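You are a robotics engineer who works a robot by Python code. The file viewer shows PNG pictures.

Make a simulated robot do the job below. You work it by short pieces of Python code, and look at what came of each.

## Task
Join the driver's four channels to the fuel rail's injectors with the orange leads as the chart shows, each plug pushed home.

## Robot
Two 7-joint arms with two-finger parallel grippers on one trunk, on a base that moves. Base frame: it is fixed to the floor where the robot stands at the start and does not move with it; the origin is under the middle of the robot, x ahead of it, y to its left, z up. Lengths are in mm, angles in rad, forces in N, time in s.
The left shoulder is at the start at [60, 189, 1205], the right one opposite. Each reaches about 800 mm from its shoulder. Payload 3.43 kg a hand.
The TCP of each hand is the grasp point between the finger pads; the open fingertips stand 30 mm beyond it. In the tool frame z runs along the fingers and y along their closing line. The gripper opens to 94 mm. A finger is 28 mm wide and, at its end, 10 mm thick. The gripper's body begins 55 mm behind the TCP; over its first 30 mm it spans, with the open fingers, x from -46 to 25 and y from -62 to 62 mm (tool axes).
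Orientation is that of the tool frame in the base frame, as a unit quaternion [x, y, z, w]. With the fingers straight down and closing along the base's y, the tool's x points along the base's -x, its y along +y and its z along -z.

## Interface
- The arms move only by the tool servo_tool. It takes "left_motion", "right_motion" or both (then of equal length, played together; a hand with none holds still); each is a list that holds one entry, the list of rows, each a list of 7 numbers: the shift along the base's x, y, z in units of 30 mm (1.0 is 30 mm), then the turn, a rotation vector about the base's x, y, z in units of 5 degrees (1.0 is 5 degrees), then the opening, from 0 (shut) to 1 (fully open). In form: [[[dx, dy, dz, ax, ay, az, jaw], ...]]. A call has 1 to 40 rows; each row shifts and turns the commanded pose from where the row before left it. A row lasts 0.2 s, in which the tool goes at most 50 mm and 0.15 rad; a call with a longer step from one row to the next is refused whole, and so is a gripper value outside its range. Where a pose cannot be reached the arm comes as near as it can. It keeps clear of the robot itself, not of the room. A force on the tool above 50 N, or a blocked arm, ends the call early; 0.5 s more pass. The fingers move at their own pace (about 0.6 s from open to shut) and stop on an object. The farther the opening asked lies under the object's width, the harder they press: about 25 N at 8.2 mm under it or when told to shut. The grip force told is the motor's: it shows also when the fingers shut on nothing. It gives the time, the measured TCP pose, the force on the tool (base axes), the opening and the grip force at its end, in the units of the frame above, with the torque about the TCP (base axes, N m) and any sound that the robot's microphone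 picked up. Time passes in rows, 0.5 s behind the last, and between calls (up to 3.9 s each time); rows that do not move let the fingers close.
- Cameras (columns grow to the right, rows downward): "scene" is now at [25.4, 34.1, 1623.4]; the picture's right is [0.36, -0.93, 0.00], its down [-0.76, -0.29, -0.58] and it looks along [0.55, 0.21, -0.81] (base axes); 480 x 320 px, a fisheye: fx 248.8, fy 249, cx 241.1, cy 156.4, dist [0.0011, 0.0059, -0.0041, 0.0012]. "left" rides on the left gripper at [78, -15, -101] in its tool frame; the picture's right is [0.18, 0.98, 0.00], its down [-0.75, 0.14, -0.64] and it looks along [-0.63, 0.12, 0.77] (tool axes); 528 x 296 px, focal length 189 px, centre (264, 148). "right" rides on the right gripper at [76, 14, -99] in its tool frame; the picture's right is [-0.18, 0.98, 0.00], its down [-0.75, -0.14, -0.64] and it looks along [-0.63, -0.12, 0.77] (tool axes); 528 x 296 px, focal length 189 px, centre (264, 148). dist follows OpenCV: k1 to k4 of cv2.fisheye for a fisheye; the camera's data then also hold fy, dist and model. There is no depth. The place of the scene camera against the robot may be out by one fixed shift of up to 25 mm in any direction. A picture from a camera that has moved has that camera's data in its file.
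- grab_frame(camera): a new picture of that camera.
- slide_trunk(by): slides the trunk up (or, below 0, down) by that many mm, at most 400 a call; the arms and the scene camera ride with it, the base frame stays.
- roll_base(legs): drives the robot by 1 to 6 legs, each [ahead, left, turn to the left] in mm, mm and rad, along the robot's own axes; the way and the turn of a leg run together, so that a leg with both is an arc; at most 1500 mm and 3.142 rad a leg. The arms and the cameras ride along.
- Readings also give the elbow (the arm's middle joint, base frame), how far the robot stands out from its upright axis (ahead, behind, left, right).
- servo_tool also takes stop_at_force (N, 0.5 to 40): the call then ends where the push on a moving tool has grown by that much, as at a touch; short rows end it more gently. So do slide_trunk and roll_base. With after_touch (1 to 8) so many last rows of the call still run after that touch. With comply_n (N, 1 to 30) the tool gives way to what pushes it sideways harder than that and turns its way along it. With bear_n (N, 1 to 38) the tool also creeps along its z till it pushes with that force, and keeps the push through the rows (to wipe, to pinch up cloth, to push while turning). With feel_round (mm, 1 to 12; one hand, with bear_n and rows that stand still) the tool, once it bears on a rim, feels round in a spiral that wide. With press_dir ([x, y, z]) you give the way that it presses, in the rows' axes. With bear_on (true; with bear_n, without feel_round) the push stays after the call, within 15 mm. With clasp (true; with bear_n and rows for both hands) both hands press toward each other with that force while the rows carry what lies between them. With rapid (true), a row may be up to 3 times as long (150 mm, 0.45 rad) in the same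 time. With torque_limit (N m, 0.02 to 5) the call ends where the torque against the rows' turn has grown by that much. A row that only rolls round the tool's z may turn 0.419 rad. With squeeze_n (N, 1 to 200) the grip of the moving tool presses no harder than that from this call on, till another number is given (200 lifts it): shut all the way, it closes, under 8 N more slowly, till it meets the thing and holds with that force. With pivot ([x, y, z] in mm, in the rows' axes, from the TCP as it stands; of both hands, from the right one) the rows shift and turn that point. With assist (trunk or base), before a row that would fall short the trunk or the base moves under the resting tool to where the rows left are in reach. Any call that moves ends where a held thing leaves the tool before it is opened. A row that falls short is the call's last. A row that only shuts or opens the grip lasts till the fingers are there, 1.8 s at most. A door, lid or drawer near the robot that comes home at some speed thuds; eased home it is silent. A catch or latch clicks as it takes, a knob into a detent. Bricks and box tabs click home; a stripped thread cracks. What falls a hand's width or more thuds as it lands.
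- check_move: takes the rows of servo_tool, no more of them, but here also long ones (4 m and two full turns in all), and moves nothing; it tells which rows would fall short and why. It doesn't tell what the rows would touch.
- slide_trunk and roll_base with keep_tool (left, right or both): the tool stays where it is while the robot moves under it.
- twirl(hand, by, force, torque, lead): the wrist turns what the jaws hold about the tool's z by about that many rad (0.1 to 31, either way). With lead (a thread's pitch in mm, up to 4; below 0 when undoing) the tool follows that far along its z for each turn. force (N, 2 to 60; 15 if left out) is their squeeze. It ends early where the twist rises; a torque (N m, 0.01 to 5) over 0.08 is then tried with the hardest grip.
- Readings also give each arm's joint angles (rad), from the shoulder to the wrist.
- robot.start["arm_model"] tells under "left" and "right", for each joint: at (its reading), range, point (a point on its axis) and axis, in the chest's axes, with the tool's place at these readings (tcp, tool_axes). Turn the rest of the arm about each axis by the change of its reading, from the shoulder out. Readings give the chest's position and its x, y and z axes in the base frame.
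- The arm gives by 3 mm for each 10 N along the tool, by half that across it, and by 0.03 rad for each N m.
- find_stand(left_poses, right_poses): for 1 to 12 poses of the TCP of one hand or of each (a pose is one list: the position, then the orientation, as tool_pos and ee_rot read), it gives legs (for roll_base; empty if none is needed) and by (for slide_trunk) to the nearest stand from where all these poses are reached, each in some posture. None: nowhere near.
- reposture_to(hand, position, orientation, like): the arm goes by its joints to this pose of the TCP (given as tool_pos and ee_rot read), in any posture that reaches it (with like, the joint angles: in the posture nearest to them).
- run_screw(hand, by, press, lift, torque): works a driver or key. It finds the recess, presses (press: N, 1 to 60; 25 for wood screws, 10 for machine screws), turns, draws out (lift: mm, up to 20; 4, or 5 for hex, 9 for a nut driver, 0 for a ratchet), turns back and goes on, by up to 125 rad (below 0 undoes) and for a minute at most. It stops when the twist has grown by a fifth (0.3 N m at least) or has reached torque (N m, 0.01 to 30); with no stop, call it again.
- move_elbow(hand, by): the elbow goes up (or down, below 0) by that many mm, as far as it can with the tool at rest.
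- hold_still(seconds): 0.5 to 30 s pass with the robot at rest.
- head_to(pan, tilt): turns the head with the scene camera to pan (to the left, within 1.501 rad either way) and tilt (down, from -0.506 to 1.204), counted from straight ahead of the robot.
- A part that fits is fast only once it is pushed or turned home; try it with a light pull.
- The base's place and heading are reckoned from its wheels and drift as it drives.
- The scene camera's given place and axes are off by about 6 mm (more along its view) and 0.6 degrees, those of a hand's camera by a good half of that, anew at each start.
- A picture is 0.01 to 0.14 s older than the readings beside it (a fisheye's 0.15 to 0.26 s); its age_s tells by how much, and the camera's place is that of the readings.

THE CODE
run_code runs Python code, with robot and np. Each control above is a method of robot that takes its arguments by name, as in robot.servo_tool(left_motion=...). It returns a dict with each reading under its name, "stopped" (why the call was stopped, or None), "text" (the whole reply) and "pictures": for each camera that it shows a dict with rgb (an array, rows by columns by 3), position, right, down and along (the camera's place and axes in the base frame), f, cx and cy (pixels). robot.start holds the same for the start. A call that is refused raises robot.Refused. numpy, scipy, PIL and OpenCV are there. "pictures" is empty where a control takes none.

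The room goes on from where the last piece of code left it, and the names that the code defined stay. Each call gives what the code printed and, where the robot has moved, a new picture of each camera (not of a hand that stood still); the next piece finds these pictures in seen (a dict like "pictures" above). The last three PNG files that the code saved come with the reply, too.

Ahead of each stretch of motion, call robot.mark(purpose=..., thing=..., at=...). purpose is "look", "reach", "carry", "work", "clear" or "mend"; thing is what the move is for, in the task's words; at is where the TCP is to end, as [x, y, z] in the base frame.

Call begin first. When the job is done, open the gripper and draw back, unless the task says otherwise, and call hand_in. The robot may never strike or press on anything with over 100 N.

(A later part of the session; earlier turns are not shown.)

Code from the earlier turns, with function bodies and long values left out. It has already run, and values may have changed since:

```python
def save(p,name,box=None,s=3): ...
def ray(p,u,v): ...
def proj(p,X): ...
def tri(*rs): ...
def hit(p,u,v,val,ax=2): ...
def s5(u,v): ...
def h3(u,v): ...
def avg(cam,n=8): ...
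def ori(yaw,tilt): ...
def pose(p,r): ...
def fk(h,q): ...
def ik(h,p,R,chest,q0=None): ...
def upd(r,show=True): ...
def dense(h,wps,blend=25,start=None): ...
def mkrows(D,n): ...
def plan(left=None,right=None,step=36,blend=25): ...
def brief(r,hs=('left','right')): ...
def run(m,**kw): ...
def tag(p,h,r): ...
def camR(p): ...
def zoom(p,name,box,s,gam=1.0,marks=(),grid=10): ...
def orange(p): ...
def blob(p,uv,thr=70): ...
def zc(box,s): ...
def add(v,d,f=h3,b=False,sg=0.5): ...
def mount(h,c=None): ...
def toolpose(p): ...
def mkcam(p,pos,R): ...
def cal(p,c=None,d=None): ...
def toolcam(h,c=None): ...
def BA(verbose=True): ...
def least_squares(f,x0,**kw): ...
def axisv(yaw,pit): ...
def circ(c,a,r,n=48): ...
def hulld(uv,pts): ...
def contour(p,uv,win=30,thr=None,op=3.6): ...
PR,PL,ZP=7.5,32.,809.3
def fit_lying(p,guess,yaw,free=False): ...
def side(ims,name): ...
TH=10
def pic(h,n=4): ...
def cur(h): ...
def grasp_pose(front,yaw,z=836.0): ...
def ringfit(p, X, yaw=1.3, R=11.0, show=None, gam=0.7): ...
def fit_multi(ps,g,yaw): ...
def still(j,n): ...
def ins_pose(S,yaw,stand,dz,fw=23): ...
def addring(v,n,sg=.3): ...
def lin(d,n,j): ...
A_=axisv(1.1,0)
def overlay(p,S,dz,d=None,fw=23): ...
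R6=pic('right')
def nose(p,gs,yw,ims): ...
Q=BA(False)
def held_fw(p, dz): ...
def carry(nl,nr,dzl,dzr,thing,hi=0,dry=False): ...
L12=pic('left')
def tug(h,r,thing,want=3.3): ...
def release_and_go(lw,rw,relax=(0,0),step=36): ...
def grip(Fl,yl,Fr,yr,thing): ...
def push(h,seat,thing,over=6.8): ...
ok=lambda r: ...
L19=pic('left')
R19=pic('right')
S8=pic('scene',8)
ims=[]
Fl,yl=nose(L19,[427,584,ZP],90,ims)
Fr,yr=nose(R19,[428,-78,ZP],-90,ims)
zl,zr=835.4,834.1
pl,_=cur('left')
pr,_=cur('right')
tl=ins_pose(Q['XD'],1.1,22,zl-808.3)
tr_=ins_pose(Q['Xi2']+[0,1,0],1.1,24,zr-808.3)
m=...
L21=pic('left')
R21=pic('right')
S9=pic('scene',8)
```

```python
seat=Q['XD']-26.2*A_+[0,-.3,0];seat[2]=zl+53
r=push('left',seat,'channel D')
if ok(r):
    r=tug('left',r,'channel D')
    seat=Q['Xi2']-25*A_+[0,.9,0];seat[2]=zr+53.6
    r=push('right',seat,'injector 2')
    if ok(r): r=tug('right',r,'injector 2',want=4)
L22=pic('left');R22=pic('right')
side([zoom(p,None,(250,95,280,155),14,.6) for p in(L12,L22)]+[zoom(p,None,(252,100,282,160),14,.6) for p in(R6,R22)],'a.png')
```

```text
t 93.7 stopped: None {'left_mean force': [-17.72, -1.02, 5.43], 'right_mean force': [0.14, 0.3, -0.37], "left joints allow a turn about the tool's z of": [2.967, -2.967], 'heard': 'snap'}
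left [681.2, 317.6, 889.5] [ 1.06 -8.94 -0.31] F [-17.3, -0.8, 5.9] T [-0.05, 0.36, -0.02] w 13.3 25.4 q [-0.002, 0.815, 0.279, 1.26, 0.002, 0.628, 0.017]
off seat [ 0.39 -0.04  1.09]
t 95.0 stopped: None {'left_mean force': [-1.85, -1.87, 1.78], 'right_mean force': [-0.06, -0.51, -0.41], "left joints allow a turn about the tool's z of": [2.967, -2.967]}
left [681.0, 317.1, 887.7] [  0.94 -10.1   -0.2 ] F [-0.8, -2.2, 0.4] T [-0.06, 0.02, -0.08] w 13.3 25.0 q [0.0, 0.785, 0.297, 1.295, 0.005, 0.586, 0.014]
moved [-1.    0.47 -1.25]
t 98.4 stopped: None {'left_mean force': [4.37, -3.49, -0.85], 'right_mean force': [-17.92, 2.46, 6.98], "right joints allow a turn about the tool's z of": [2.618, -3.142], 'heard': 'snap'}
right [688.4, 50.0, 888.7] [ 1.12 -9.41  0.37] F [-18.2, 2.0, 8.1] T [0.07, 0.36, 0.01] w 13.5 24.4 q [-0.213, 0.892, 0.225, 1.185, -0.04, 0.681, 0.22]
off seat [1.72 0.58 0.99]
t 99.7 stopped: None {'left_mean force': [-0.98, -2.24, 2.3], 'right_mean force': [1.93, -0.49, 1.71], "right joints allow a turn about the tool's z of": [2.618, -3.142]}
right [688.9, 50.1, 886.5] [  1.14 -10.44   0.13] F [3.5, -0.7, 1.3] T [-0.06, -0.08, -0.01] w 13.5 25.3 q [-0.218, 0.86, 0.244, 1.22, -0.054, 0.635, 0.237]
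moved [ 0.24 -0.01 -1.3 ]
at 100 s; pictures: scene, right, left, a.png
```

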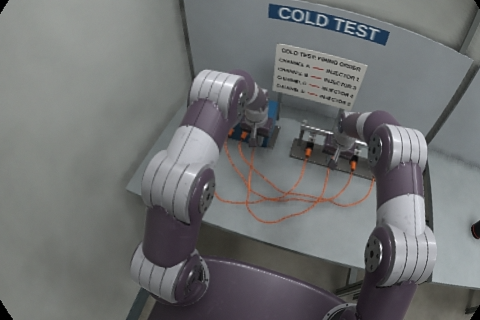

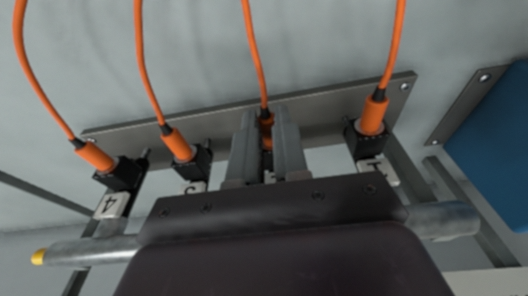

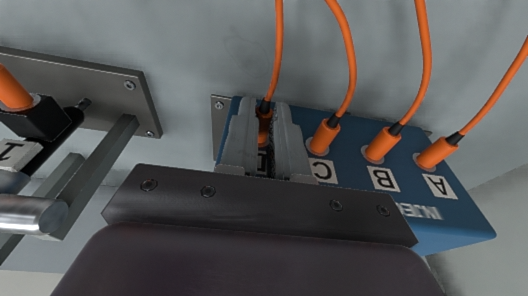

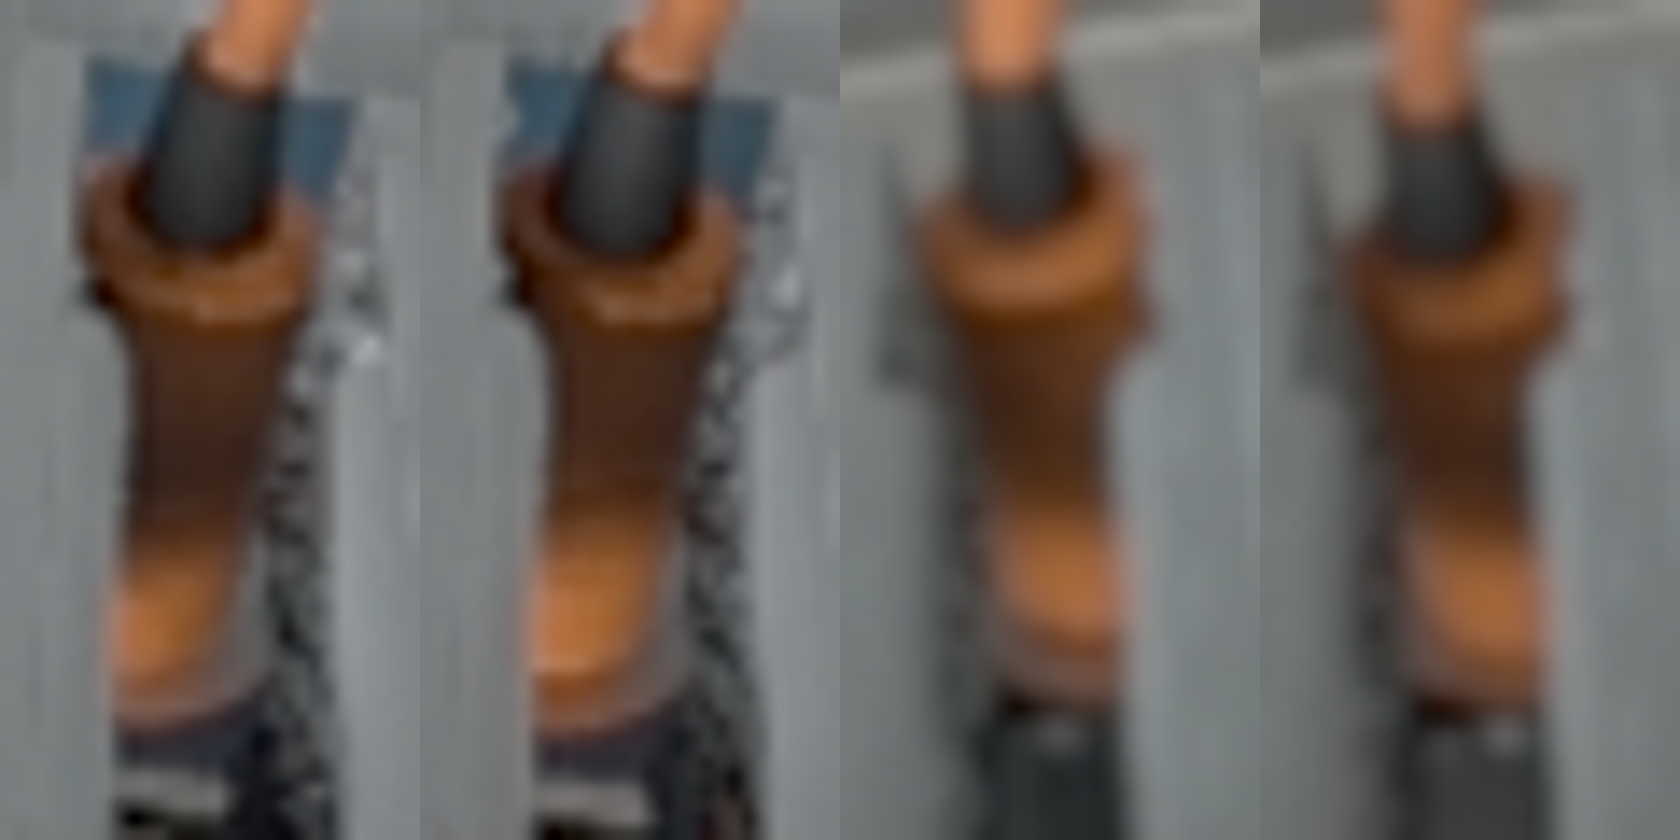

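```python
m=release_and_go([([490,470,1000],ori(0,TH),94)],[([490,-100,1000],ori(0,TH),94)],relax=(0,0))
for k in m: m[k]=[m[k][0][1:]]
print(robot.check_move(**m)['text'])
robot.mark(purpose='clear',thing='the joined orange leads',at=[490,470,1000])
r=run(m)
S10=pic('scene',12);L23=pic('left');R23=pic('right')
zoom(S10,'a.png',(190,30,410,240),6)
side([zoom(L23,None,(0,100,340,296),4,.8)],'b.png');zoom(R23,'c.png',(188,100,528,296),4,.8)
```

```text
every row is in reach
t 103.3 stopped: None {"left joints allow a turn about the tool's z of": [2.443, -3.491], "right joints allow a turn about the tool's z of": [3.142, -2.793]}
left [491.1, 470.1, 998.0] [ 0.69 -9.87  0.06] F [0.3, 0.5, -0.1] T [-0.02, -0.02, 0.0] w 92.4 0.0 q [0.476, 0.094, 0.452, 1.899, 0.145, 0.543, -0.585]
right [487.0, -99.5, 1000.2] [ 0.03 -9.98 -0.35] F [0.3, -0.4, 0.4] T [-0.01, 0.01, -0.01] w 91.9 0.1 q [0.136, 0.04, 0.382, 2.08, 0.044, 0.463, -0.176]
at 103 s; pictures: scene, right, left, a.png, b.png, c.png
```

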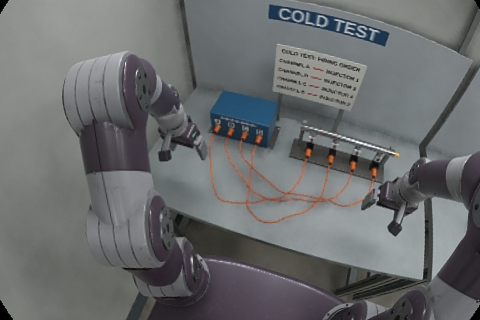

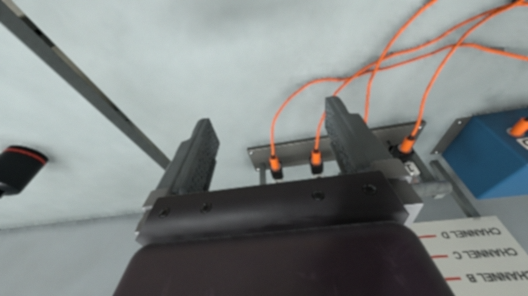

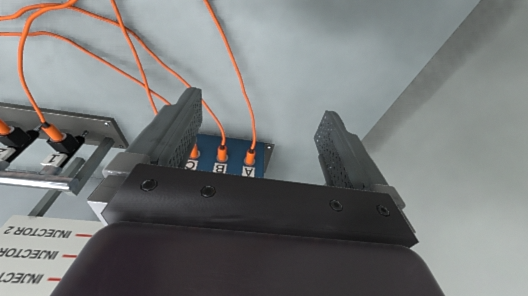

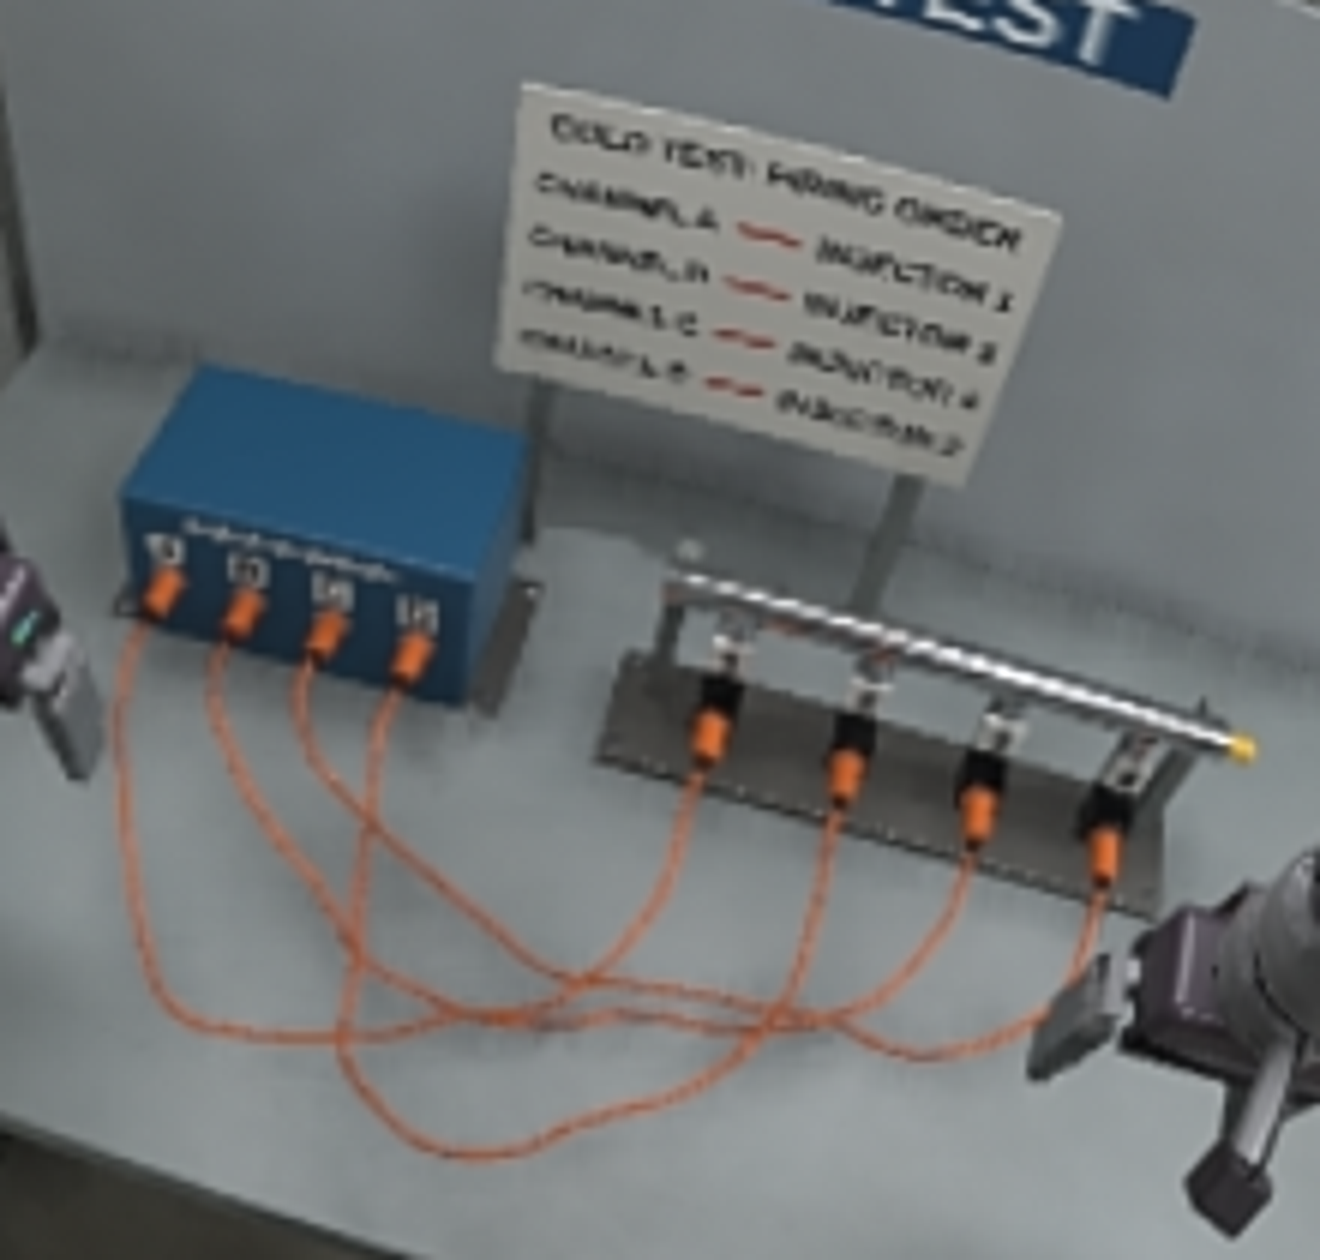

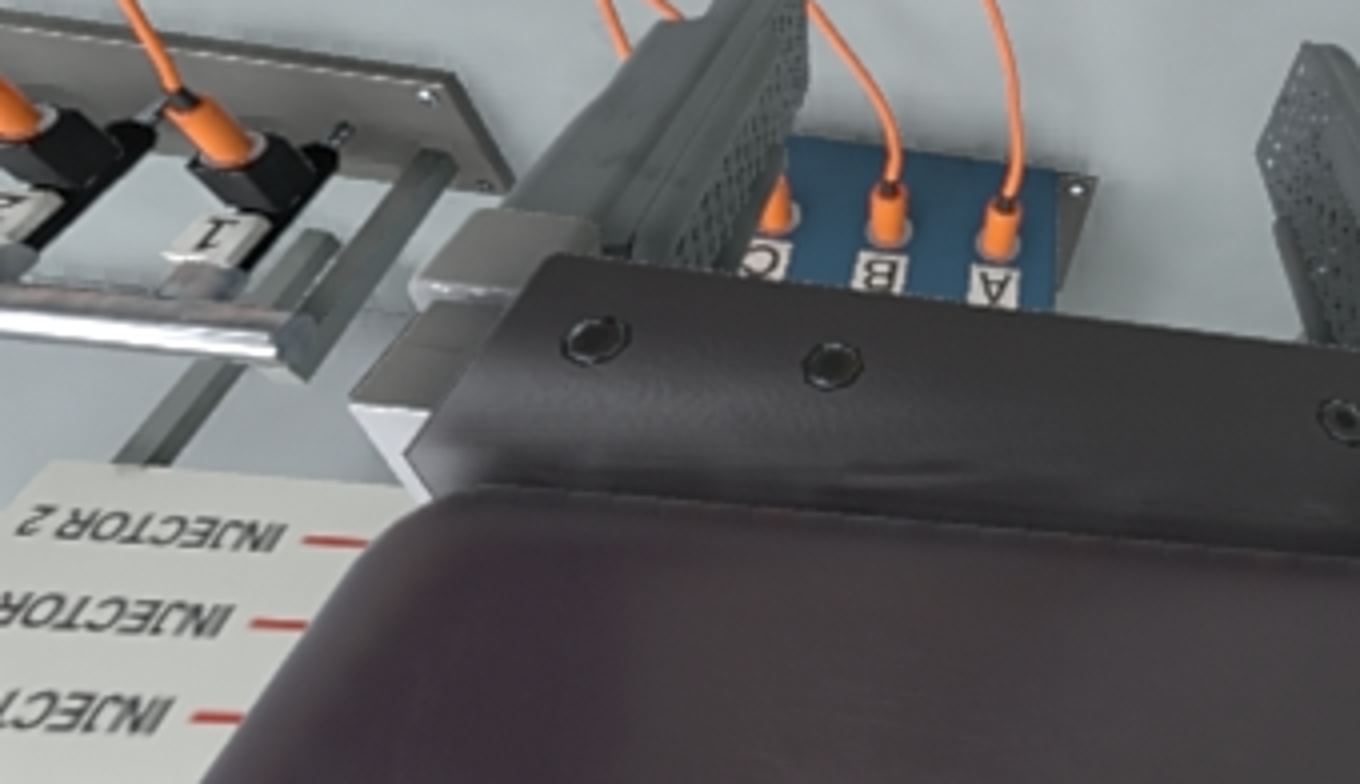

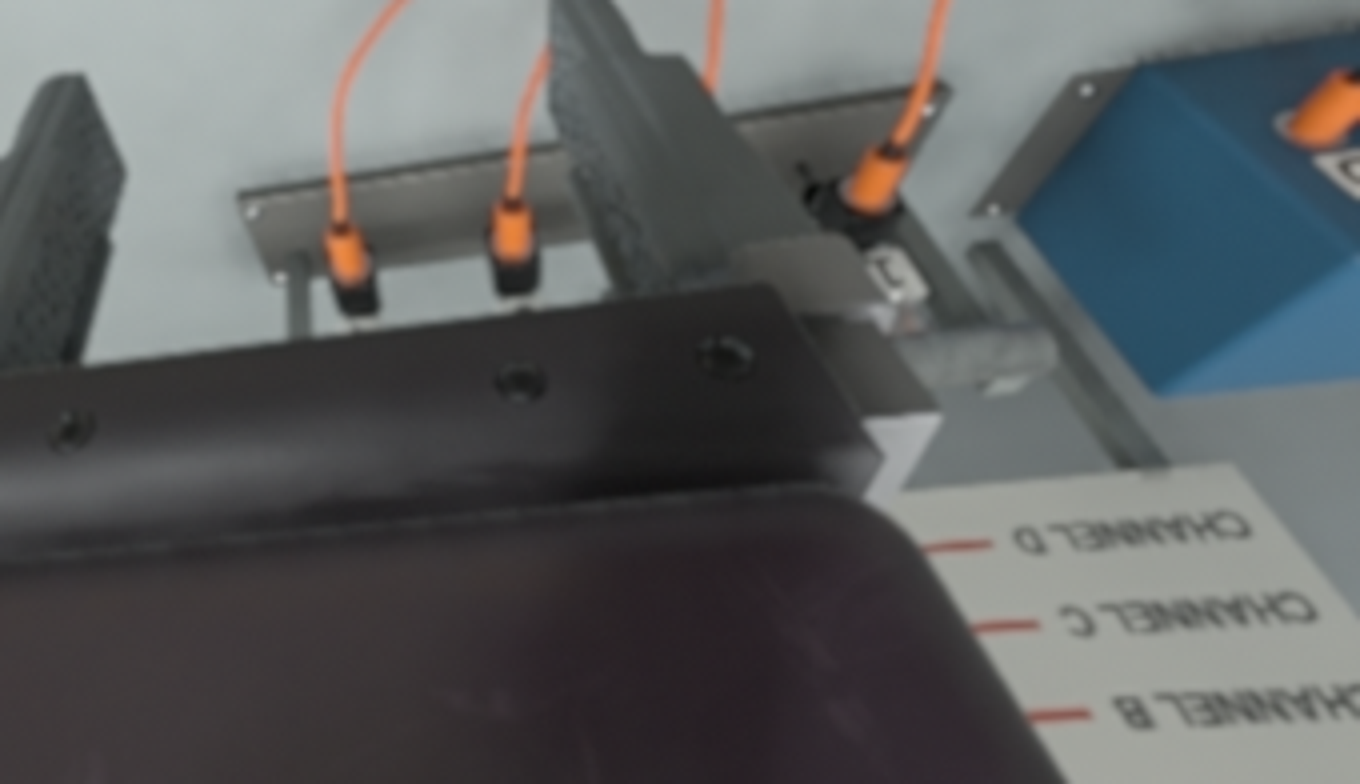

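```python
def chk(p,n):
    c=cal(p);S=Q['X'+n];mm=proj(c,np.vstack([circ(S,A_,11,24),circ(S-27*A_,A_,7,24)]));U,V=mm.mean(0).astype(int)
    return zoom(p,None,(U-32,V-32,U+32,V+32),6.5,.7,mm)
side([chk(L22,'A'),chk(L22,'B'),chk(L22,'C'),chk(R23,'D')],'a.png')
side([chk(R22,'i1'),chk(L23,'i2'),chk(R22,'i3'),chk(R22,'i4')],'b.png')
```

```text
at 103 s; pictures: a.png, b.png
```

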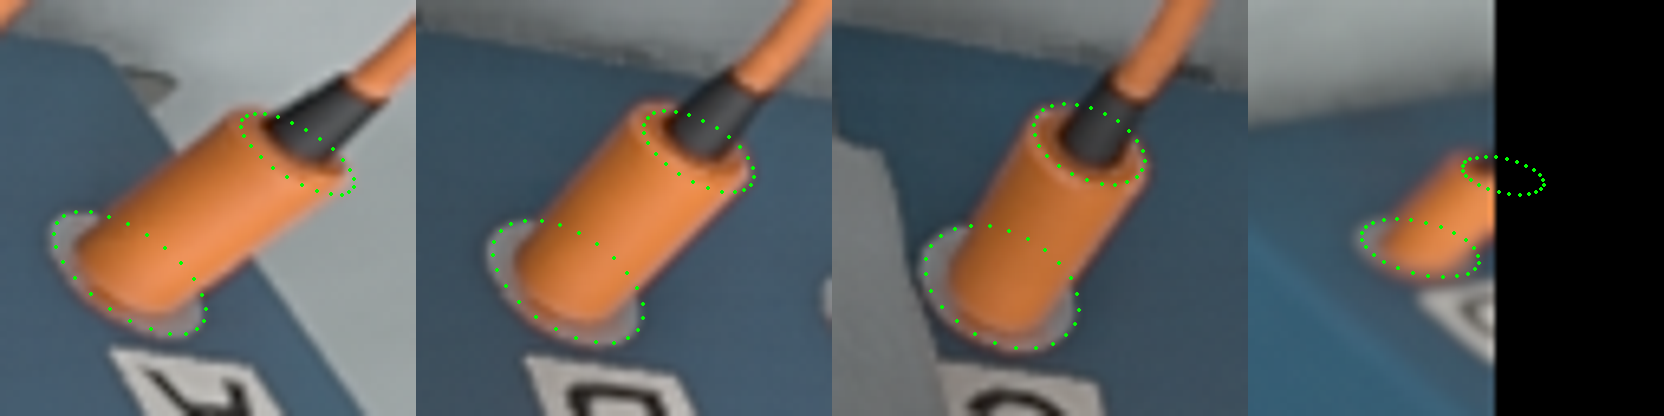

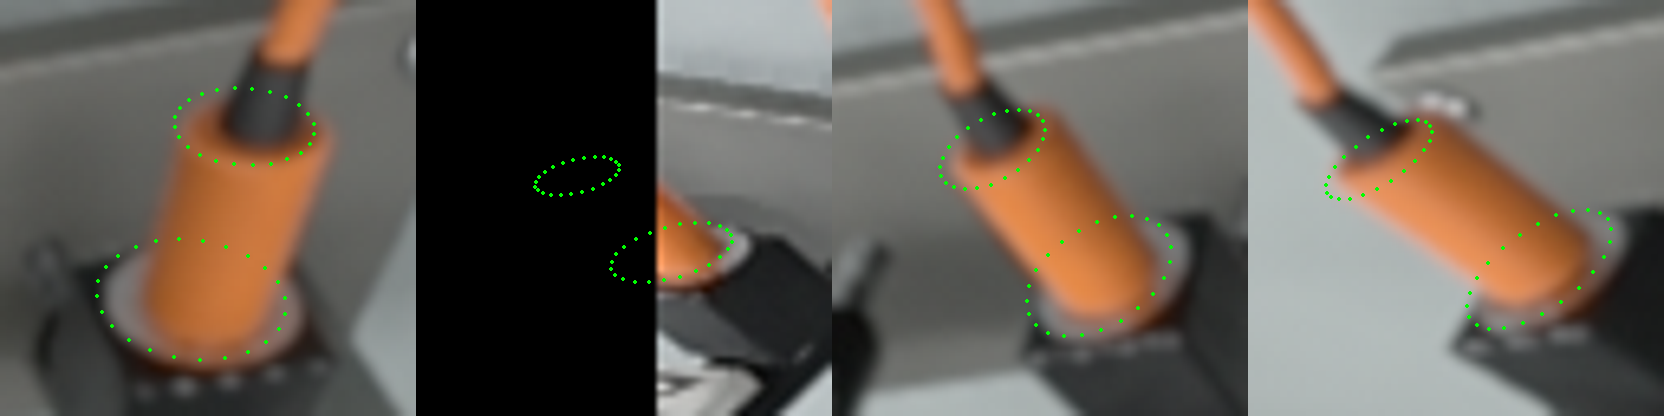

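Request:
hand_in()

```text
Handed in.
```

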